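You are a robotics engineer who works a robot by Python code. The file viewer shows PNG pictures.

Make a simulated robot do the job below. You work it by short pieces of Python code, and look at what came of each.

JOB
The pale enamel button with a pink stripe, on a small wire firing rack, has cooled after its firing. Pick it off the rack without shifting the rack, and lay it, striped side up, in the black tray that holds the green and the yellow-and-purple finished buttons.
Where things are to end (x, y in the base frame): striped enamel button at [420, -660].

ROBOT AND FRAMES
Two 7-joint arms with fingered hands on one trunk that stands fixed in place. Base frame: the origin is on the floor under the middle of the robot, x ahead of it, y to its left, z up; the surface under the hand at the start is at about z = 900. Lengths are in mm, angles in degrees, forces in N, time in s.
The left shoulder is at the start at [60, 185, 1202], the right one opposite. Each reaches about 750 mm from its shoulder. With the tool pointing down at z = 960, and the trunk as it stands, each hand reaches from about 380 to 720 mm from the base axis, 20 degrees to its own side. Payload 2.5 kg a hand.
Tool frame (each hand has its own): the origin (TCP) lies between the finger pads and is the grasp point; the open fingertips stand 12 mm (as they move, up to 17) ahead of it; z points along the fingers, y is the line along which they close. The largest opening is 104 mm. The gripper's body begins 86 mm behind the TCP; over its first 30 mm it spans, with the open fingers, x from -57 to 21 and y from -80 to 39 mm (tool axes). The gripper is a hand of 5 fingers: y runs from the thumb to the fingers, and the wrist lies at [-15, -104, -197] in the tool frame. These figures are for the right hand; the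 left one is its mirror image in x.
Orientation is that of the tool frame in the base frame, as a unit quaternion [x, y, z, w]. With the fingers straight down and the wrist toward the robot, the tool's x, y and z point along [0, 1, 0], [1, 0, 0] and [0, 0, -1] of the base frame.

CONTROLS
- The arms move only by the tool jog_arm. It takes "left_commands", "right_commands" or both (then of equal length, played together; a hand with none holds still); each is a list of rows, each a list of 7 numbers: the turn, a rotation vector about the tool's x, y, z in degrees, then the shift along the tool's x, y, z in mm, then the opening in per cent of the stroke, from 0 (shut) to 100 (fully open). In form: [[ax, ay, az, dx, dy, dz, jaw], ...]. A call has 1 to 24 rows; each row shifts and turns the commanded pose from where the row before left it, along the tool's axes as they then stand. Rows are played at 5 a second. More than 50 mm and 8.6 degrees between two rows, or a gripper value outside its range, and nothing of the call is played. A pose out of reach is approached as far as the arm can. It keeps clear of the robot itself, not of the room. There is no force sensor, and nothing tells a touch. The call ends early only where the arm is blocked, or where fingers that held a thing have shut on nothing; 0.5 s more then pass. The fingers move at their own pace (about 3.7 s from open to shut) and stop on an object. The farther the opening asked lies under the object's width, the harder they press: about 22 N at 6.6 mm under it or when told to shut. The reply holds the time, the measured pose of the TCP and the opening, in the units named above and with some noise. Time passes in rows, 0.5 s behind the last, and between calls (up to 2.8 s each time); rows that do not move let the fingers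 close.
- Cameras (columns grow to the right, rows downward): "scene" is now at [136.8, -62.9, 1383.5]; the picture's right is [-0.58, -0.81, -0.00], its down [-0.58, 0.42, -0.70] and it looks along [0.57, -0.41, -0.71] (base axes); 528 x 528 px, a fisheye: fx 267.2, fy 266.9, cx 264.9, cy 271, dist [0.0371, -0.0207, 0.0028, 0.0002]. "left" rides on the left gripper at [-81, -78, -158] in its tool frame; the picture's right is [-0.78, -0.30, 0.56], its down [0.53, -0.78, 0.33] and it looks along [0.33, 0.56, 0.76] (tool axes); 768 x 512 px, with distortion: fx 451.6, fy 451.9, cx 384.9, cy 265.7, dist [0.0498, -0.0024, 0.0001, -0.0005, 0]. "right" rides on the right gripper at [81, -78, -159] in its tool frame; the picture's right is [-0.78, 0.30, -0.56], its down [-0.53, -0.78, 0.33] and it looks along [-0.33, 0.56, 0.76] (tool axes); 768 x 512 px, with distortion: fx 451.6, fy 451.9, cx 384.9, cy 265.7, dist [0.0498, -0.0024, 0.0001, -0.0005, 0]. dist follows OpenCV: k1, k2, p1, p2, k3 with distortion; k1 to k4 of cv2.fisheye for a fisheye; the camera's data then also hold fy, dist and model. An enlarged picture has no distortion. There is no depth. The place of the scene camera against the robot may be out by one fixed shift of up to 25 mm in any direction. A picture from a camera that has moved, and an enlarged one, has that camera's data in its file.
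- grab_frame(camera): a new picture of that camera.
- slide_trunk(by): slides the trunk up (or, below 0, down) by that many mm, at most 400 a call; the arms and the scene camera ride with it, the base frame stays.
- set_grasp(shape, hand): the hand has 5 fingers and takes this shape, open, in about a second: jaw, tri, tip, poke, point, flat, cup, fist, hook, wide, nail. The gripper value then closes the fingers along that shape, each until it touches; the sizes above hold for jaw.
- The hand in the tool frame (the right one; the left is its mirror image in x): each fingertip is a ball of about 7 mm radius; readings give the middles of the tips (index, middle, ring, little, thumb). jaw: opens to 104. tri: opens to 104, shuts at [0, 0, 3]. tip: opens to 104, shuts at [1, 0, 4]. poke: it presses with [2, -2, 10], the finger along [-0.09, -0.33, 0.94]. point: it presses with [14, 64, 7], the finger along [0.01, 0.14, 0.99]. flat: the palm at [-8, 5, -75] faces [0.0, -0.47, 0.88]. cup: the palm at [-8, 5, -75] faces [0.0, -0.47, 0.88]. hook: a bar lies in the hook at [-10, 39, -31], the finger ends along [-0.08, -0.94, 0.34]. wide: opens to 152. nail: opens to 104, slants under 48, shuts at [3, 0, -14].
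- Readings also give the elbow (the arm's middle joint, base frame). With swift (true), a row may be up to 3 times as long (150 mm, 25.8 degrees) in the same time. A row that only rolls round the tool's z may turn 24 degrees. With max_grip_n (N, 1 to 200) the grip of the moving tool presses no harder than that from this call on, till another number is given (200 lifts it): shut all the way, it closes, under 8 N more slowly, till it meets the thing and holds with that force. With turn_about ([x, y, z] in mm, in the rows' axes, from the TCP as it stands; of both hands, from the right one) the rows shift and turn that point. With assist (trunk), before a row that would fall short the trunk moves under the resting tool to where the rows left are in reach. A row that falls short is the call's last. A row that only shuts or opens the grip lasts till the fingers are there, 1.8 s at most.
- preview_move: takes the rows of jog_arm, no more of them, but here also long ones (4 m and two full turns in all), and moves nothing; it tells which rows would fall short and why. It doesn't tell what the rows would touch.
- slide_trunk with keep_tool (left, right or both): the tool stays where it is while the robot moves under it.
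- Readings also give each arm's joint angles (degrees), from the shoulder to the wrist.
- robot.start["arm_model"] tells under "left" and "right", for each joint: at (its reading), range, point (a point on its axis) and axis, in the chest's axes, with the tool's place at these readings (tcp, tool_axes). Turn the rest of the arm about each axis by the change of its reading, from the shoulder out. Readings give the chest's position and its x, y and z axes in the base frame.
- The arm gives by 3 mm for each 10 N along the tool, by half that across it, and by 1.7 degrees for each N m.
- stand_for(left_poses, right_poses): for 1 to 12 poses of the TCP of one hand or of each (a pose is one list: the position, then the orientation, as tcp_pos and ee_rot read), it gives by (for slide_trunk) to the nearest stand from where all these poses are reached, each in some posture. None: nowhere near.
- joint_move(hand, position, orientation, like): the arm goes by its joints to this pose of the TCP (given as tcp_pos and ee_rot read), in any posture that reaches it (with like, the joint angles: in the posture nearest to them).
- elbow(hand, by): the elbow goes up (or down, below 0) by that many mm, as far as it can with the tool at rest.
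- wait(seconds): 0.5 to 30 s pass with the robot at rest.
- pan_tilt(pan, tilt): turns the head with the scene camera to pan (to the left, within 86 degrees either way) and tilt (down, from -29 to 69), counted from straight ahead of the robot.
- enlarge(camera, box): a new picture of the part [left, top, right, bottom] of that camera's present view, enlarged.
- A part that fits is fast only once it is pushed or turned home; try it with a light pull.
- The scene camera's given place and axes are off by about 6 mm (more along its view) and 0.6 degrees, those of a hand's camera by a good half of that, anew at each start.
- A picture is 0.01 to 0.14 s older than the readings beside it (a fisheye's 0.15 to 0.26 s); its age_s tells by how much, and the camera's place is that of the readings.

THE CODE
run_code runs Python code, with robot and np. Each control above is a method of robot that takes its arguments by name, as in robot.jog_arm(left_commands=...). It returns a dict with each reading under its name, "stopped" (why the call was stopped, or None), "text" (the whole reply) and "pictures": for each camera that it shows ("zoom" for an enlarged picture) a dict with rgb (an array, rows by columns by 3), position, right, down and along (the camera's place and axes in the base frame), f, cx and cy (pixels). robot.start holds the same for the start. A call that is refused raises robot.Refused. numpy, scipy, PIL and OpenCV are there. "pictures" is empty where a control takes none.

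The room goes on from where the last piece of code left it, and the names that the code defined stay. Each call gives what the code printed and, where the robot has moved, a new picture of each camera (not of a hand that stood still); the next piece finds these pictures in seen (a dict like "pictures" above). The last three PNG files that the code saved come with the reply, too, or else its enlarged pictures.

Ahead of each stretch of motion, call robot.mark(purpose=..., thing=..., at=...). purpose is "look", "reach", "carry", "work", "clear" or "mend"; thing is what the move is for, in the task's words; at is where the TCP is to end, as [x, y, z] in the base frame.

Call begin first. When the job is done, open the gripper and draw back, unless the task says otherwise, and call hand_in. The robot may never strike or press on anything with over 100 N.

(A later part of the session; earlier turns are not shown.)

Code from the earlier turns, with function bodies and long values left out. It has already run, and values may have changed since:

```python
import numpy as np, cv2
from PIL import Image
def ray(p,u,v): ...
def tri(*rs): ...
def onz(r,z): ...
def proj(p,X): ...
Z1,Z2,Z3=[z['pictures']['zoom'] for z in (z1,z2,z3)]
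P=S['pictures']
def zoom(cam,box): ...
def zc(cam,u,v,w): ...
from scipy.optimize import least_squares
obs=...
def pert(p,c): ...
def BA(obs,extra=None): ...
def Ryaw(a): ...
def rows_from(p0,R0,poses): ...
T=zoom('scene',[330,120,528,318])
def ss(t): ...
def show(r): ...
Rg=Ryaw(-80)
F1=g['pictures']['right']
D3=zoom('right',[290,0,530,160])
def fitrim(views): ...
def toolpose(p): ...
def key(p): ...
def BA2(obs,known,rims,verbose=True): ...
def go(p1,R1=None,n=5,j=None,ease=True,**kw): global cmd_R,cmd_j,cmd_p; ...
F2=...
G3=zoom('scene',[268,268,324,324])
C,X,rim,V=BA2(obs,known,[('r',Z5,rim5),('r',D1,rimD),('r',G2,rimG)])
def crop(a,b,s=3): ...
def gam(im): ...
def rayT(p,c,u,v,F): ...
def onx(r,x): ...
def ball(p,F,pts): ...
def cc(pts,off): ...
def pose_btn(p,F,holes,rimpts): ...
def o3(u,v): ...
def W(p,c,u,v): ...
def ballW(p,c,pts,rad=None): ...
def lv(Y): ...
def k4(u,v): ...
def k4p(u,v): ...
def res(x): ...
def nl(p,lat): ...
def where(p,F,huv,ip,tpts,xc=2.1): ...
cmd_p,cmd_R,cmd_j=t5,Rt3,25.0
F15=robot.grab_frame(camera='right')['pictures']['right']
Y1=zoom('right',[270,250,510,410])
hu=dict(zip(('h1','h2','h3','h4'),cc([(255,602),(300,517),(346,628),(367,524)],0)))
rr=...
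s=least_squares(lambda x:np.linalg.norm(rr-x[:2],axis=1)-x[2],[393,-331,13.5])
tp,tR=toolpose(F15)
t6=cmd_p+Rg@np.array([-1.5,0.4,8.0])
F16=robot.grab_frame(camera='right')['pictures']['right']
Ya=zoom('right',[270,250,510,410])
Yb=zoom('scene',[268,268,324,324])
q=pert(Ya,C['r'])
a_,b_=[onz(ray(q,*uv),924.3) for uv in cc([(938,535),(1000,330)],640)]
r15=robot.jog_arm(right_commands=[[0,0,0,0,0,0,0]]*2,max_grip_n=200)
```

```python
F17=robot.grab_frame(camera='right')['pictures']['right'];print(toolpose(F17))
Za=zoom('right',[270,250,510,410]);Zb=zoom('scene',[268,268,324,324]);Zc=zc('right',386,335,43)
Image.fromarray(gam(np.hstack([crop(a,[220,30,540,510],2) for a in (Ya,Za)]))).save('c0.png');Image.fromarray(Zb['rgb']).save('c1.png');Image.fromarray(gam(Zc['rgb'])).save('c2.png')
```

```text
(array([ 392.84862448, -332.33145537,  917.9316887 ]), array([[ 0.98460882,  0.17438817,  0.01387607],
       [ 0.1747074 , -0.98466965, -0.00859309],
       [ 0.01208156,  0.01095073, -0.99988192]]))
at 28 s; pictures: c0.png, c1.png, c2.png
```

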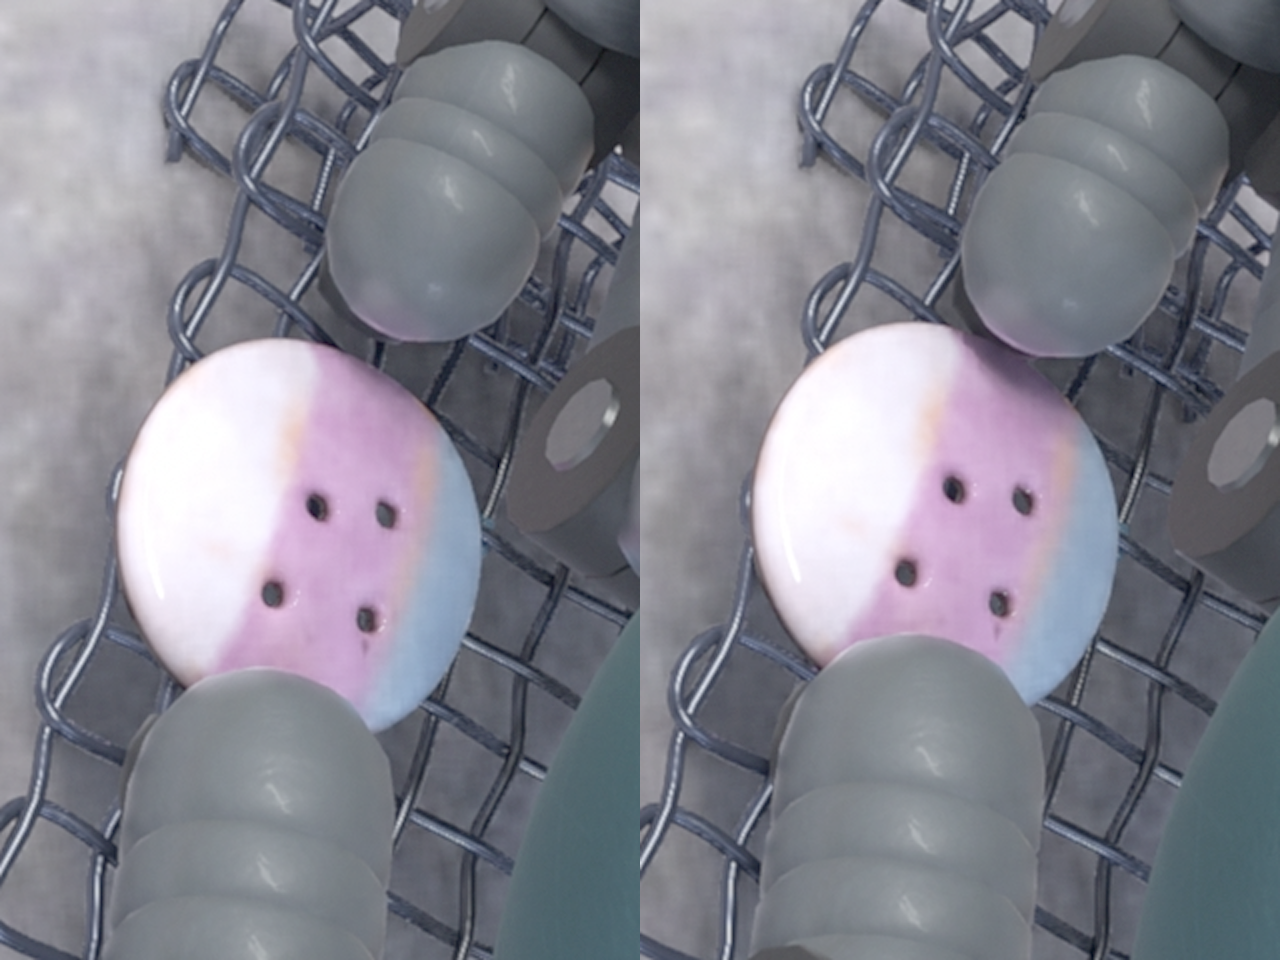

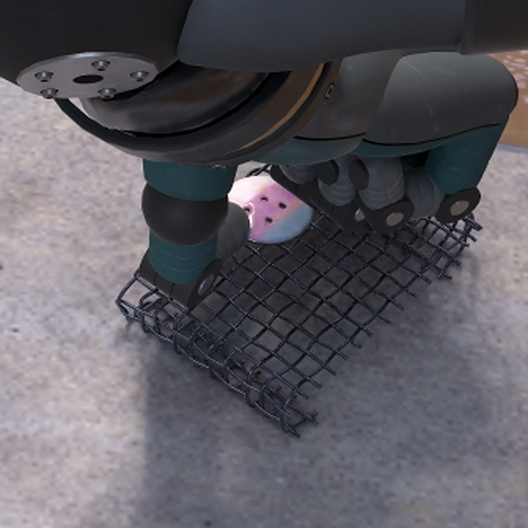

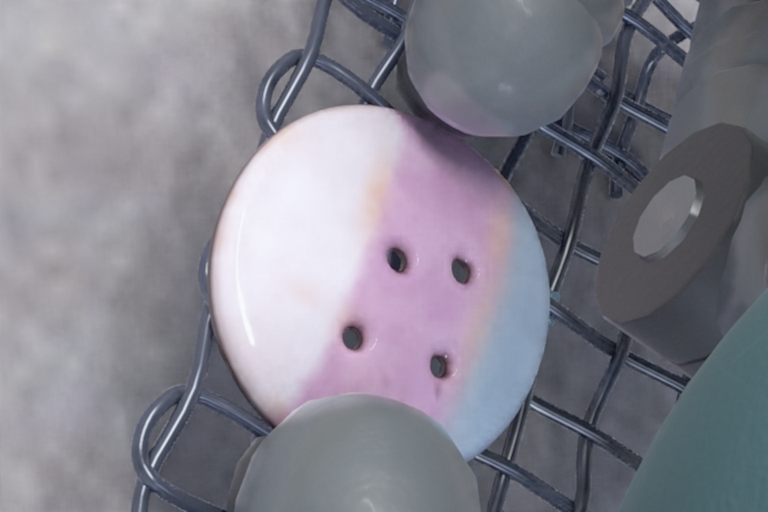

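```python
robot.mark(purpose='carry',thing='striped enamel button',at=[391,-332,924])
poses=[(cmd_p+Rg@np.array([x,0,-z]),cmd_R,0) for x,z in ((.3,1.5),(.6,3),(1,4.5),(1,6),(1,7.5),(1,9),(1,10.5))]
r16=robot.jog_arm(right_commands=rows_from(cmd_p,cmd_R,poses),max_grip_n=3);show(r16);cmd_p=poses[-1][0]
F18=robot.grab_frame(camera='right')['pictures']['right'];print(toolpose(F18))
Aa=zc('right',386,335,43);Ab=zoom('scene',[268,268,324,324])
```

```text
stopped None
t 29.2
right_tcp_pos [389.3, -332.4, 925.3]
right_ee_rot [0.996, 0.09, 0.002, 0.005]
right_opening 20.9
right_shape nail
right_fingertips [[2.1, 18.4, -13.6], [-7.5, -4.2, -54.2], [-25.1, -5.5, -62.4], [-37.5, -7.3, -67.1], [2.0, -18.9, -15.4]]
right_joint angles [72.9, 64.7, -87.6, 118.0, 49.6, -107.7, 131.5]
right_elbow [187.4, -420.2, 1162.8]
chest position [4.8, -3.0, 1200.8]
(array([ 390.50297835, -331.8997904 ,  924.10629086]), array([[ 0.98441142,  0.17579234,  0.00340641],
       [ 0.17586242, -0.98445062, -0.00416486],
       [ 0.00254008,  0.00475266, -0.99990543]]))
at 29 s; pictures: scene, right, 127_zoom.png, 128_zoom.png
```

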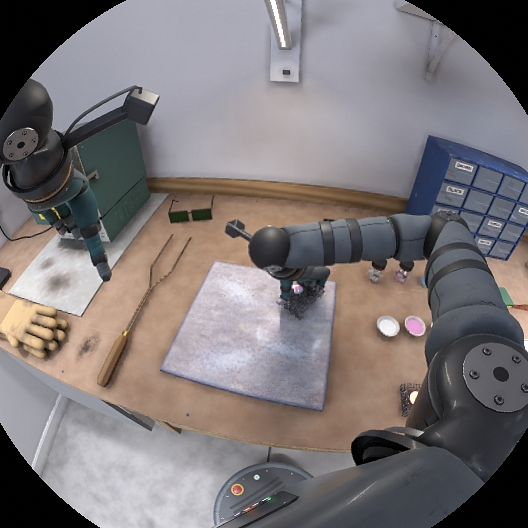

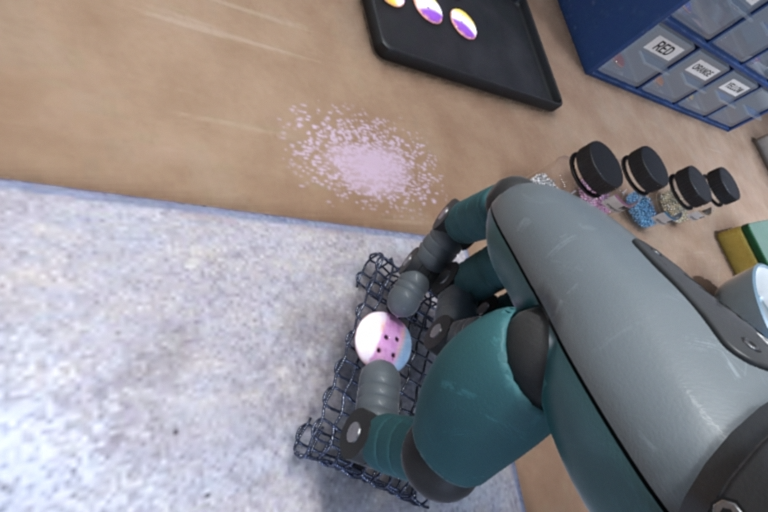

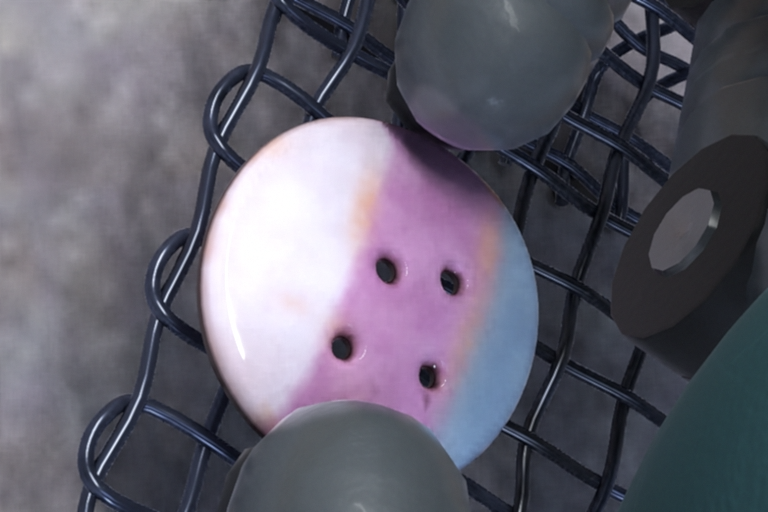

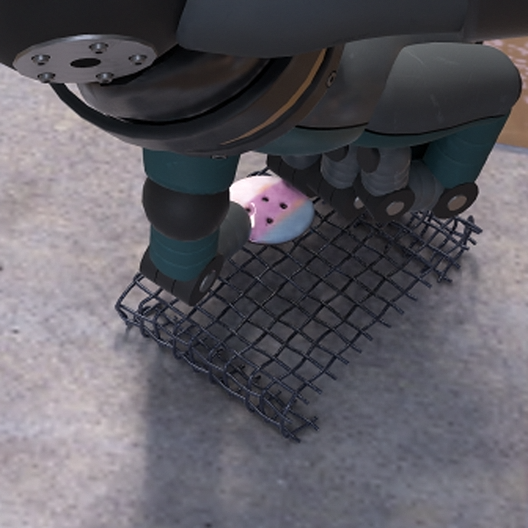

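```python
F19=robot.grab_frame(camera='right')['pictures']['right'];print(toolpose(F19))
Ac=zc('right',386,335,43);Ad=zoom('scene',[268,268,324,324])
Image.fromarray(gam(np.hstack([crop(a,[180,0,600,512],1.5) for a in (Aa,Ac)]))).save('c0.png');Image.fromarray(Ad['rgb']).save('c1.png')
print('rack',onz(ray(pert(Ab,C['s']),299,439),905)-onz(ray(pert(G3,C['s']),302,432),905))
# tray rim, jar, cabinet
for n,a,b in (('tray near-left',(Z3,72,305),(D3,150,291)),('tray near-right',(Z3,458,338),(D3,693,418)),('tray far-right',(Z3,419,205),(D3,598,108))):
    print(n,tri(W(a[0],'s',*a[1:]),W(b[0],'r',*b[1:])))
print('jar1 cap',tri(W(Z3,'s',381,388),W(P['right'],'r',346,408),W(F2,'r',602,156)))
print('cabinet foot',tri(W(T,'s',130,356),W(F1,'r',540,99)))
Ae=zoom('right',[350,0,590,160]);Image.fromarray(gam(Ae['rgb'])).save('c2.png')
```

```text
(array([ 390.50297835, -331.8997904 ,  924.10629086]), array([[ 0.98441142,  0.17579234,  0.00340641],
       [ 0.17586242, -0.98445062, -0.00416486],
       [ 0.00254008,  0.00475266, -0.99990543]]))
rack [-1.2396185   2.21608627  0.        ]
tray near-left (array([ 481.71995764, -512.99204661,  905.75146601]), [np.float64(1.3480330633167867), np.float64(1.3480330633167115)])
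tray near-right (array([ 344.10447314, -654.6866381 ,  905.51179786]), [np.float64(0.024937140349808862), np.float64(0.024937140349690055)])
tray far-right (array([ 428.02479151, -740.98926569,  905.15733672]), [np.float64(0.4655134252290358), np.float64(0.4655134252286744)])
jar1 cap (array([ 323.1676812 , -537.49203729,  949.85867295]), [np.float64(0.5287035654152458), np.float64(0.3836912570555856), np.float64(0.2556629968972723)])
cabinet foot (array([ 323.78394446, -767.83578346,  898.00253248]), [np.float64(1.1153099481435254), np.float64(1.1153099481435194)])
at 29 s; pictures: c0.png, c1.png, c2.png
```

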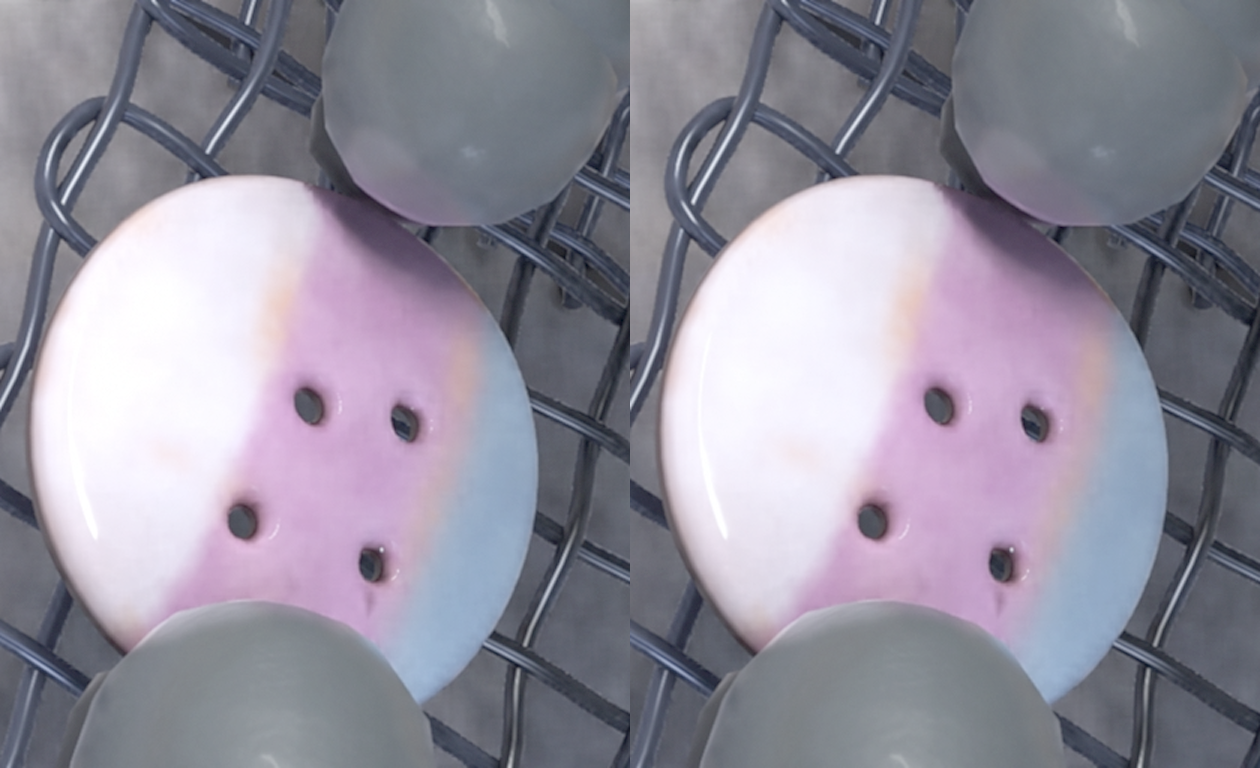

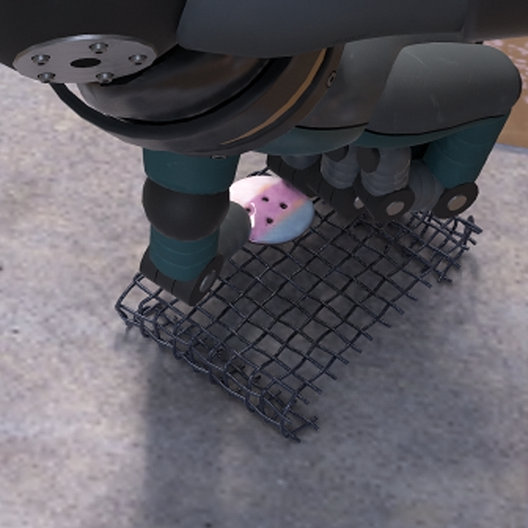

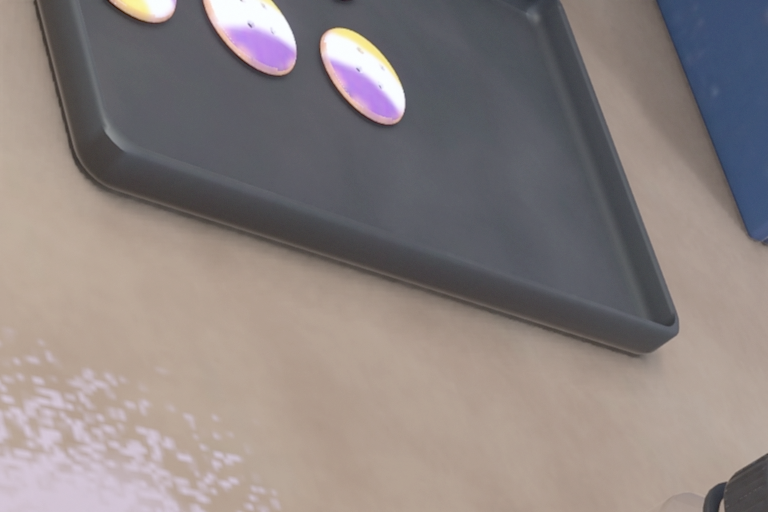

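```python
from scipy.interpolate import PchipInterpolator
end=np.array([419.3,-659.5,902.5])
zf=PchipInterpolator([0,.12,.3,.75,.93,1],[cmd_p[2],927,926,917,911,902.5])
N=18;poses=[]
for i in range(1,N+1):
    s=ss(i/N);p=cmd_p+(end-cmd_p)*s;p[0]+=12*np.sin(np.pi*s);p[2]=zf(s);poses.append((p,cmd_R,0))
rows=rows_from(cmd_p,cmd_R,poses)
w=robot.preview_move(right_commands=rows+[[0,0,0,0,0,12,0]]);print(w['text'])
if 'every row is in reach' in w['text']:
    robot.mark(purpose='carry',thing='striped enamel button',at=[419.3,-659.5,897])
    r17=robot.jog_arm(right_commands=rows);show(r17);cmd_p=end
    F20=robot.grab_frame(camera='right')['pictures']['right'];print(toolpose(F20))
```

```text
every row is in reach
right fingertips at the last pose, as now bent (base frame): [[423.0, -678.0, 908.0], [410.0, -657.0, 949.0], [392.0, -658.0, 957.0], [380.0, -659.0, 962.0], [417.0, -641.0, 910.0]]
stopped None
t 33.8
right_tcp_pos [419.5, -660.8, 907.0]
right_ee_rot [0.996, 0.088, 0.002, 0.004]
right_opening 21.2
right_shape nail
right_fingertips [[2.7, 18.0, -13.9], [-8.1, -3.0, -52.6], [-25.3, -6.0, -60.3], [-36.1, -6.7, -64.9], [2.0, -18.9, -15.4]]
right_joint angles [70.2, 70.1, -84.4, 45.8, 58.3, -57.4, 69.7]
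right_elbow [166.3, -434.1, 1166.2]
chest position [4.2, -3.4, 1202.1]
(array([ 417.78638197, -660.15195617,  905.41157215]), array([[ 0.98458484,  0.17469804,  0.00204913],
       [ 0.17477966, -0.98458227, -0.00559688],
       [ 0.00093078,  0.00583772, -0.99996191]]))
at 34 s; pictures: scene, right
```

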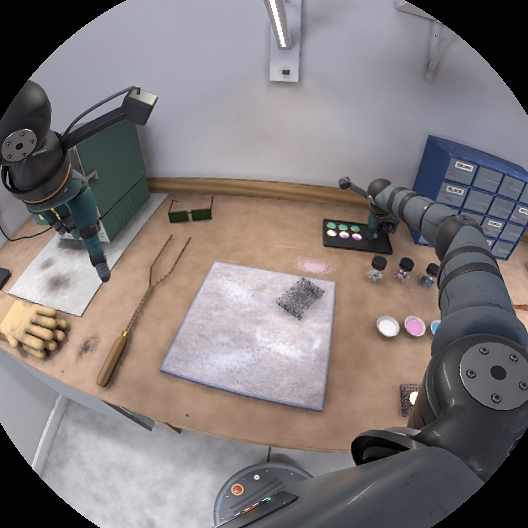

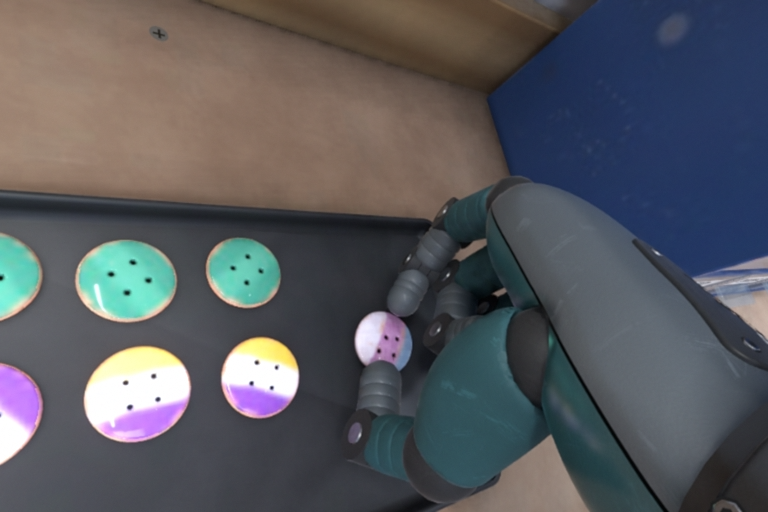

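```python
F20=seen['right']
for n,uv in (('yp2',(141.5,391.5)),('yp3',(264,375.5)),('g2',(129.7,277.5))):
    rs=[W(p,c,u,v) for c,p,u,v in obs[n] if c=='r']+[W(F20,'r',*uv)]
    print(n,tri(*rs),X[n], onz(rs[-1],X[n][2]))
tp,tR=toolpose(F20);print(tp)
Ba=zc('right',386,335,43);Bb=zoom('scene',[335,205,395,265])
```

```text
yp2 (array([ 479.03981833, -595.57009589,  906.6543827 ]), [np.float64(0.8567859916257429), np.float64(1.031622320663979), np.float64(1.1033451924789266)]) [ 480.75950276 -599.69023818  902.53585586] [ 477.83279487 -596.16640214  902.53585586]
yp3 (array([ 451.60886735, -621.21075981,  906.65357439]), [np.float64(0.8958817251964492), np.float64(1.2476722255674197), np.float64(1.169409615019955)]) [ 453.01240992 -625.6759091   902.51285726] [ 449.61008945 -622.42758335  902.51285726]
g2 (array([ 505.56876795, -620.01609128,  906.77906928]), [np.float64(0.9546270406745819), np.float64(0.8695778722606704), np.float64(1.1667370104023553)]) [ 507.45311726 -624.12962654  902.98982798] [ 504.92337699 -621.24022403  902.98982798]
[ 417.78638197 -660.15195617  905.41157215]
at 34 s; pictures: 138_zoom.png, 139_zoom.png
```

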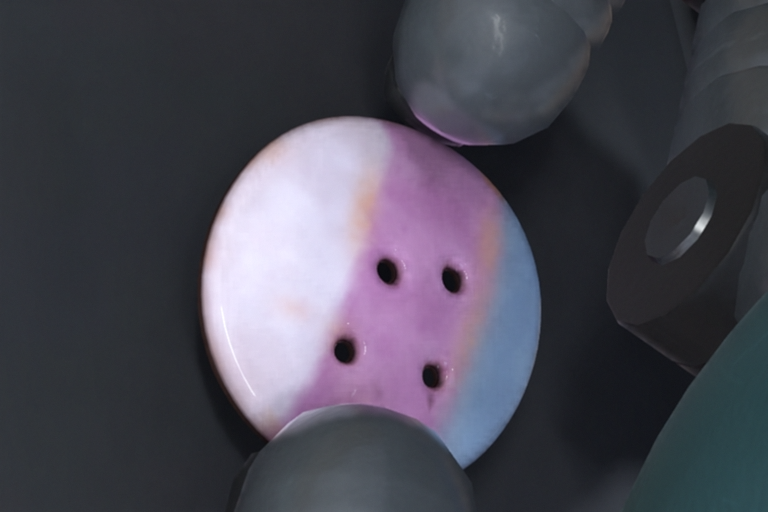

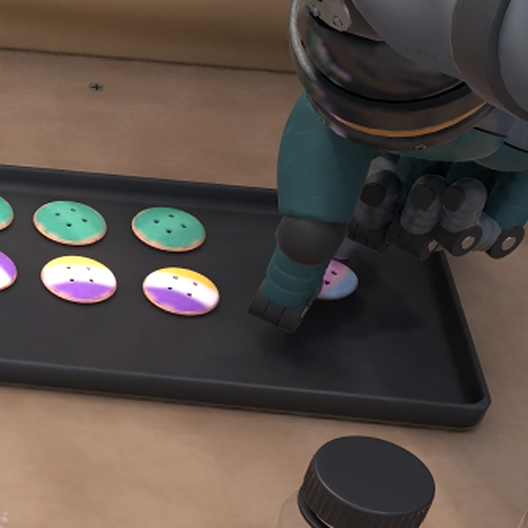

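```python
robot.mark(purpose='carry',thing='striped enamel button',at=[419.5,-659.5,898])
r18=go(cmd_p+[0.5,0.8,-10],n=5)
F21=robot.grab_frame(camera='right')['pictures']['right'];print(toolpose(F21))
Ca=zc('right',386,335,43);Cb=zoom('scene',[335,205,395,265])
```

```text
stopped None
t 35.1
right_tcp_pos [418.6, -659.3, 895.8]
right_ee_rot [0.996, 0.089, 0.002, 0.004]
right_opening 21.5
right_shape nail
right_fingertips [[2.7, 18.0, -13.9], [-8.1, -3.0, -52.6], [-25.3, -6.0, -60.3], [-36.1, -6.7, -64.9], [2.0, -18.9, -15.4]]
right_joint angles [68.8, 69.2, -84.5, 44.7, 58.6, -56.1, 70.2]
right_elbow [167.2, -429.2, 1163.8]
chest position [4.2, -3.3, 1202.1]
(array([ 420.95739978, -661.09163863,  895.45147421]), array([[ 0.9845192 ,  0.1754469 ,  0.0039713 ],
       [ 0.17543158, -0.98440411, -0.00623186],
       [ 0.00274732,  0.00691011, -0.99995345]]))
at 35 s; pictures: scene, right, 142_zoom.png, 143_zoom.png
```

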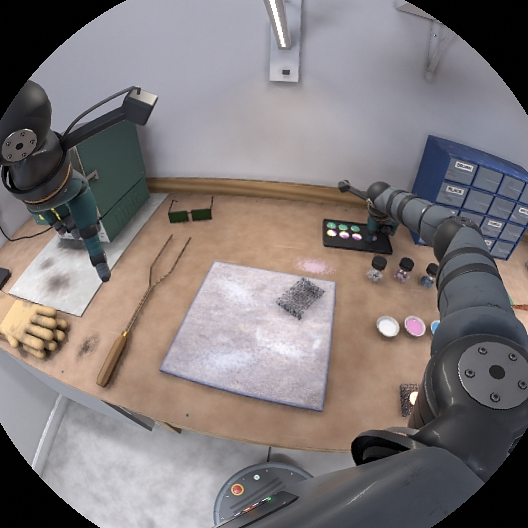

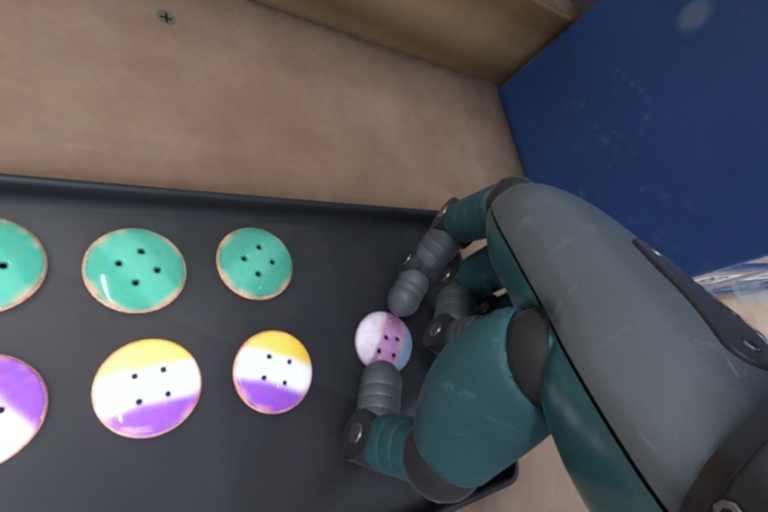

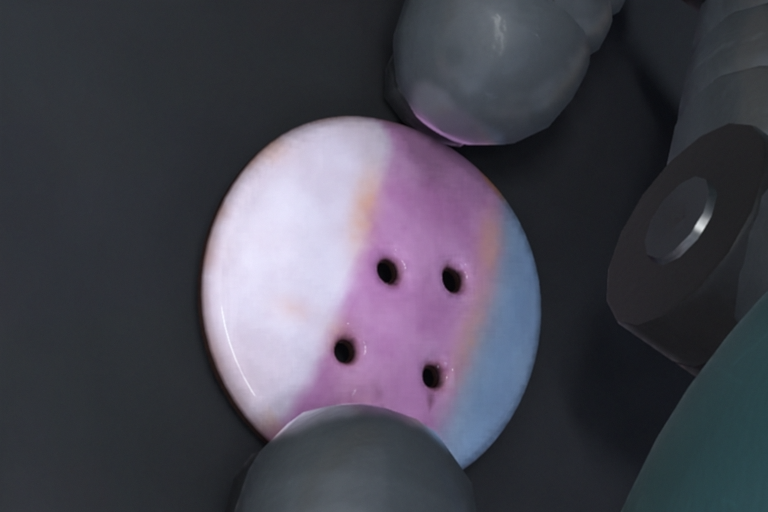

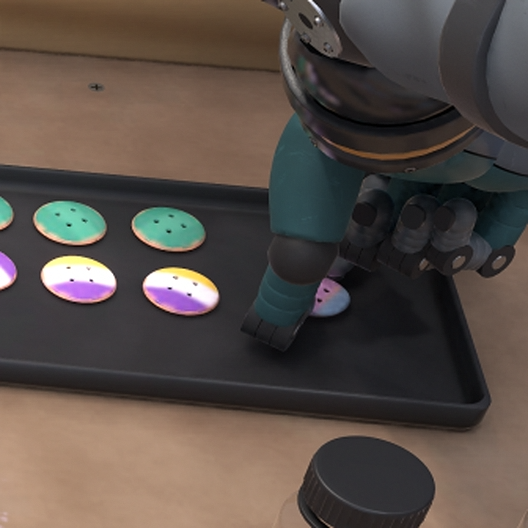

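```python
Cc_=zoom('scene',[345,213,390,258]);Cd=zc('right',273,372,50)
Image.fromarray(gam(crop(Cc_,[60,220,400,340],4))).save('c0.png');Image.fromarray(Cd['rgb']).save('c1.png')
```

```text
at 35 s; pictures: c0.png, c1.png
```

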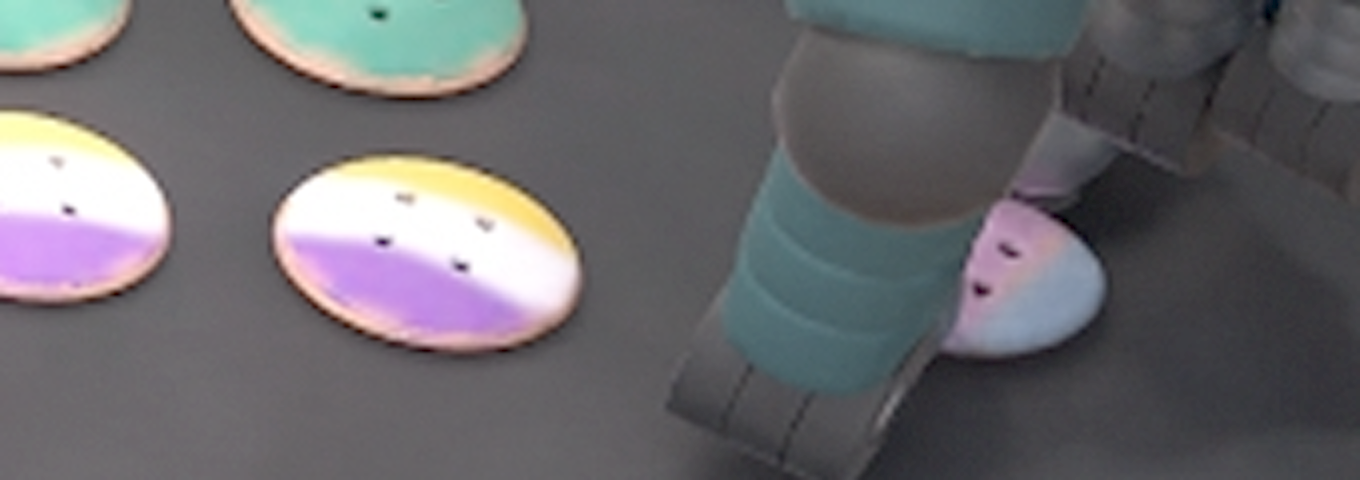

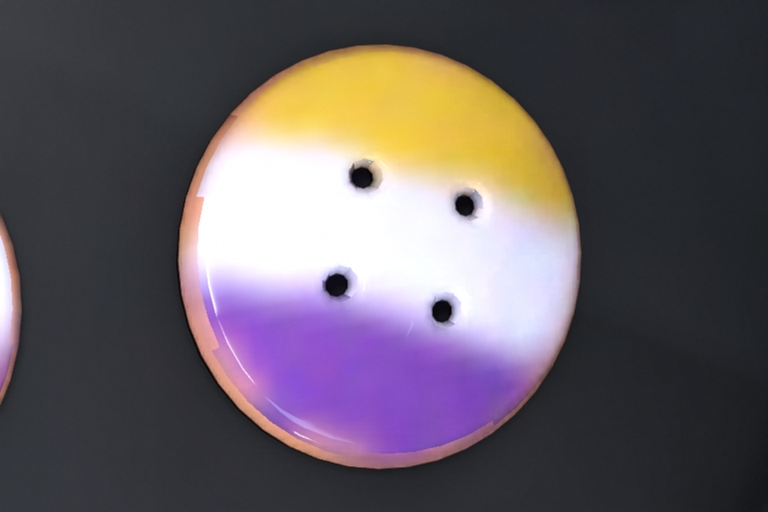

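```python
def c4(u,v): return (u/4+60-.375,v/4+220-.375)
for n,p,a,b in (('ours',Ca,(432,376),(981,289)),('ours',Ca,(452,280),(1008,250)),('yp',Cd,(336,285),(383,240)),('yp',Cd,(442,311),(460,265)),('yp',Cd,(362,177),(405,198))):
    Y,e=tri(W(p,'r',*a),W(Cc_,'s',*c4(*b)));print(n,Y.round(1),np.round(e,2))
def fr(views,x0):
    s=least_squares(lambda x:np.array([np.linalg.norm(onz(ray(q,*uv),x[2])[:2]-x[:2])-x[3] for q,pts in views for uv in pts]),x0);print(s.x.round(1))
fr([(pert(Cd,C['r']),[(178,260),(232,115),(380,44),(520,107),(580,255),(520,408),(385,468),(235,402)]),(pert(Cc_,C['s']),[c4(*p) for p in [(272,232),(310,174),(400,154),(520,190),(582,275),(545,330),(455,352),(340,320)]])],[452,-623,902,15])
fr([(pert(Ca,C['r']),[(202,285),(250,163),(350,116),(480,172),(541,310),(510,425),(465,467),(225,385)]),(pert(Cc_,C['s']),[c4(*p) for p in [(1005,200),(1070,226),(1106,285),(1075,335),(990,358),(945,353)]])],[420,-660,902,13.6])
```

```text
ours [ 416.4 -657.7  905. ] [0.34 0.34]
ours [ 418.5 -664.4  905.2] [0.33 0.33]
yp [ 454.6 -618.9  904.5] [0.23 0.23]
yp [ 447.7 -621.8  904.6] [0.17 0.17]
yp [ 457.5 -625.5  904.7] [0.18 0.18]
[ 452.6 -623.7  902.3   14.4]
[ 421.9 -660.7  903.1   13.8]
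at 35 s; pictures: none, as the robot has not moved
```

```python
robot.mark(purpose='clear',thing='striped enamel button',at=[395,-600,1040])
poses=[(cmd_p,cmd_R,31.0)]
endp=np.array([395.,-600,1040]);c=cmd_p+[0,0,110];N=9
for i in range(1,N+1):
    s=ss(i/N);poses.append(((1-s)**2*cmd_p+2*s*(1-s)*c+s*s*endp,cmd_R,31.0+max(0,i-2)*6))
r19=robot.jog_arm(right_commands=rows_from(cmd_p,cmd_R,poses));show(r19);cmd_p=endp
F22=robot.grab_frame(camera='right')['pictures']['right']
Da=zoom('scene',[310,195,400,285]);Db=zoom('scene',[260,255,345,340])
```

```text
stopped None
t 38.3
right_tcp_pos [393.8, -600.4, 1042.9]
right_ee_rot [0.996, 0.088, 0.001, 0.006]
right_opening 74.0
right_shape nail
right_fingertips [[0.0, 45.4, 3.2], [-8.9, -4.1, -47.6], [-25.3, -6.2, -56.7], [-36.1, -7.5, -62.5], [2.2, -45.2, 3.4]]
right_joint angles [89.5, 84.2, -80.6, 79.1, 52.1, -87.4, 72.8]
right_elbow [107.8, -449.8, 1203.7]
chest position [3.9, -3.2, 1202.0]
at 38 s; pictures: scene, right, 149_zoom.png, 150_zoom.png
```

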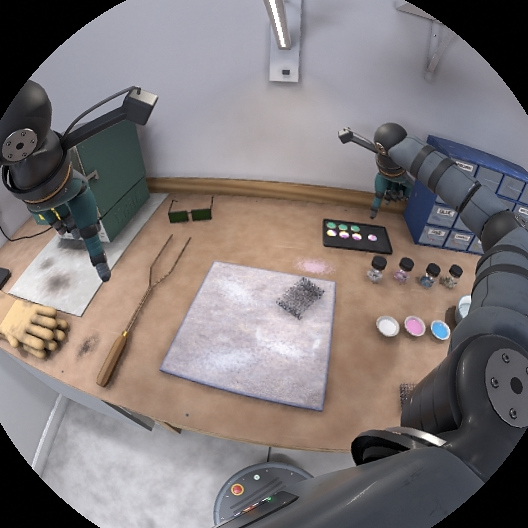

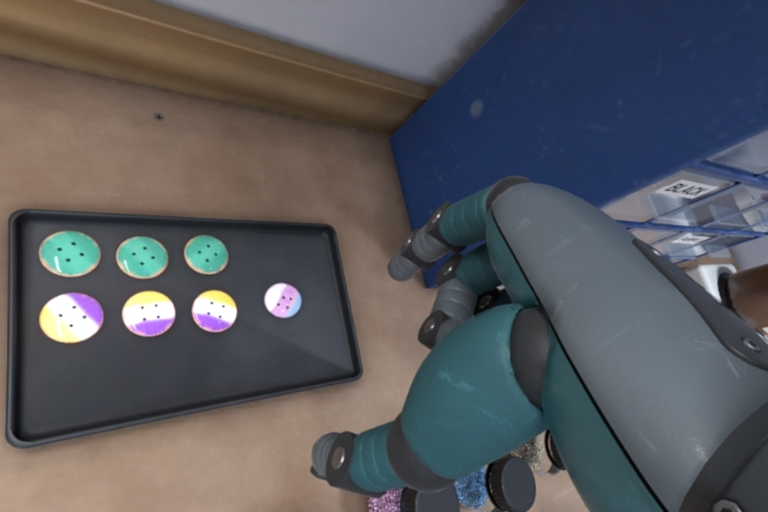

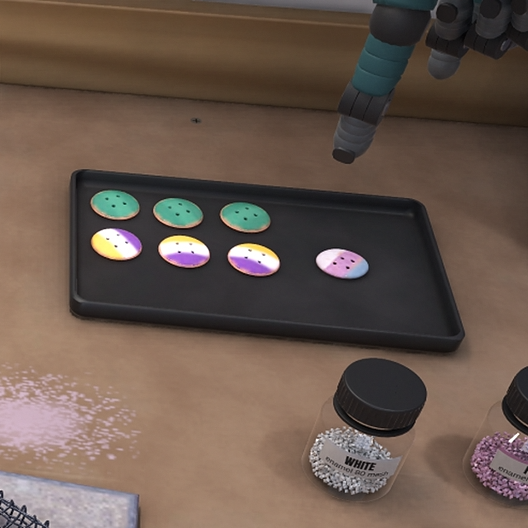

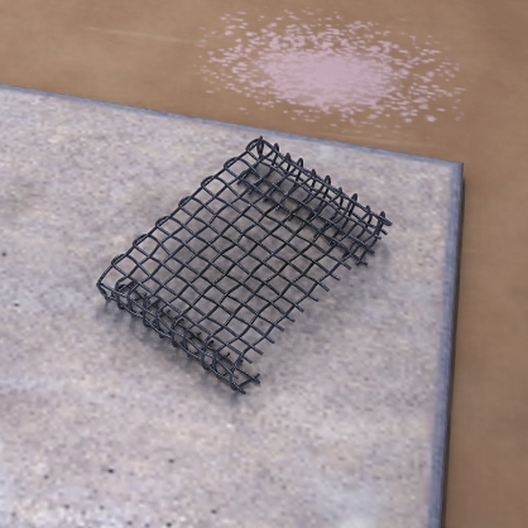

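```python
print('button',onz(W(seen['right'],'r',283,300.5),902.5),onz(W(Da,'s',342.5,264.5),902.5))
ref=onz(W(Db,'s',463.5,163),904)-onz(W(Z1,'s',461.5,163.5),904)
for a,b,z in (((262,139),(265,134),923),((100,286),(102,279),923),((243,392),(245,385),905)):
    print((onz(W(Db,'s',*a),z)-onz(W(Z1,'s',*b),z)-ref).round(1))
```

```text
button [ 421.36330381 -658.91428344  902.5       ] [ 420.1632554  -659.72167155  902.5       ]
[-1.2  3.4  0. ]
[-1.8  2.8  0. ]
[-1.4  2.9  0. ]
at 38 s; pictures: none, as the robot has not moved
```

Request:
hand_in()

```text
Handed in.
```

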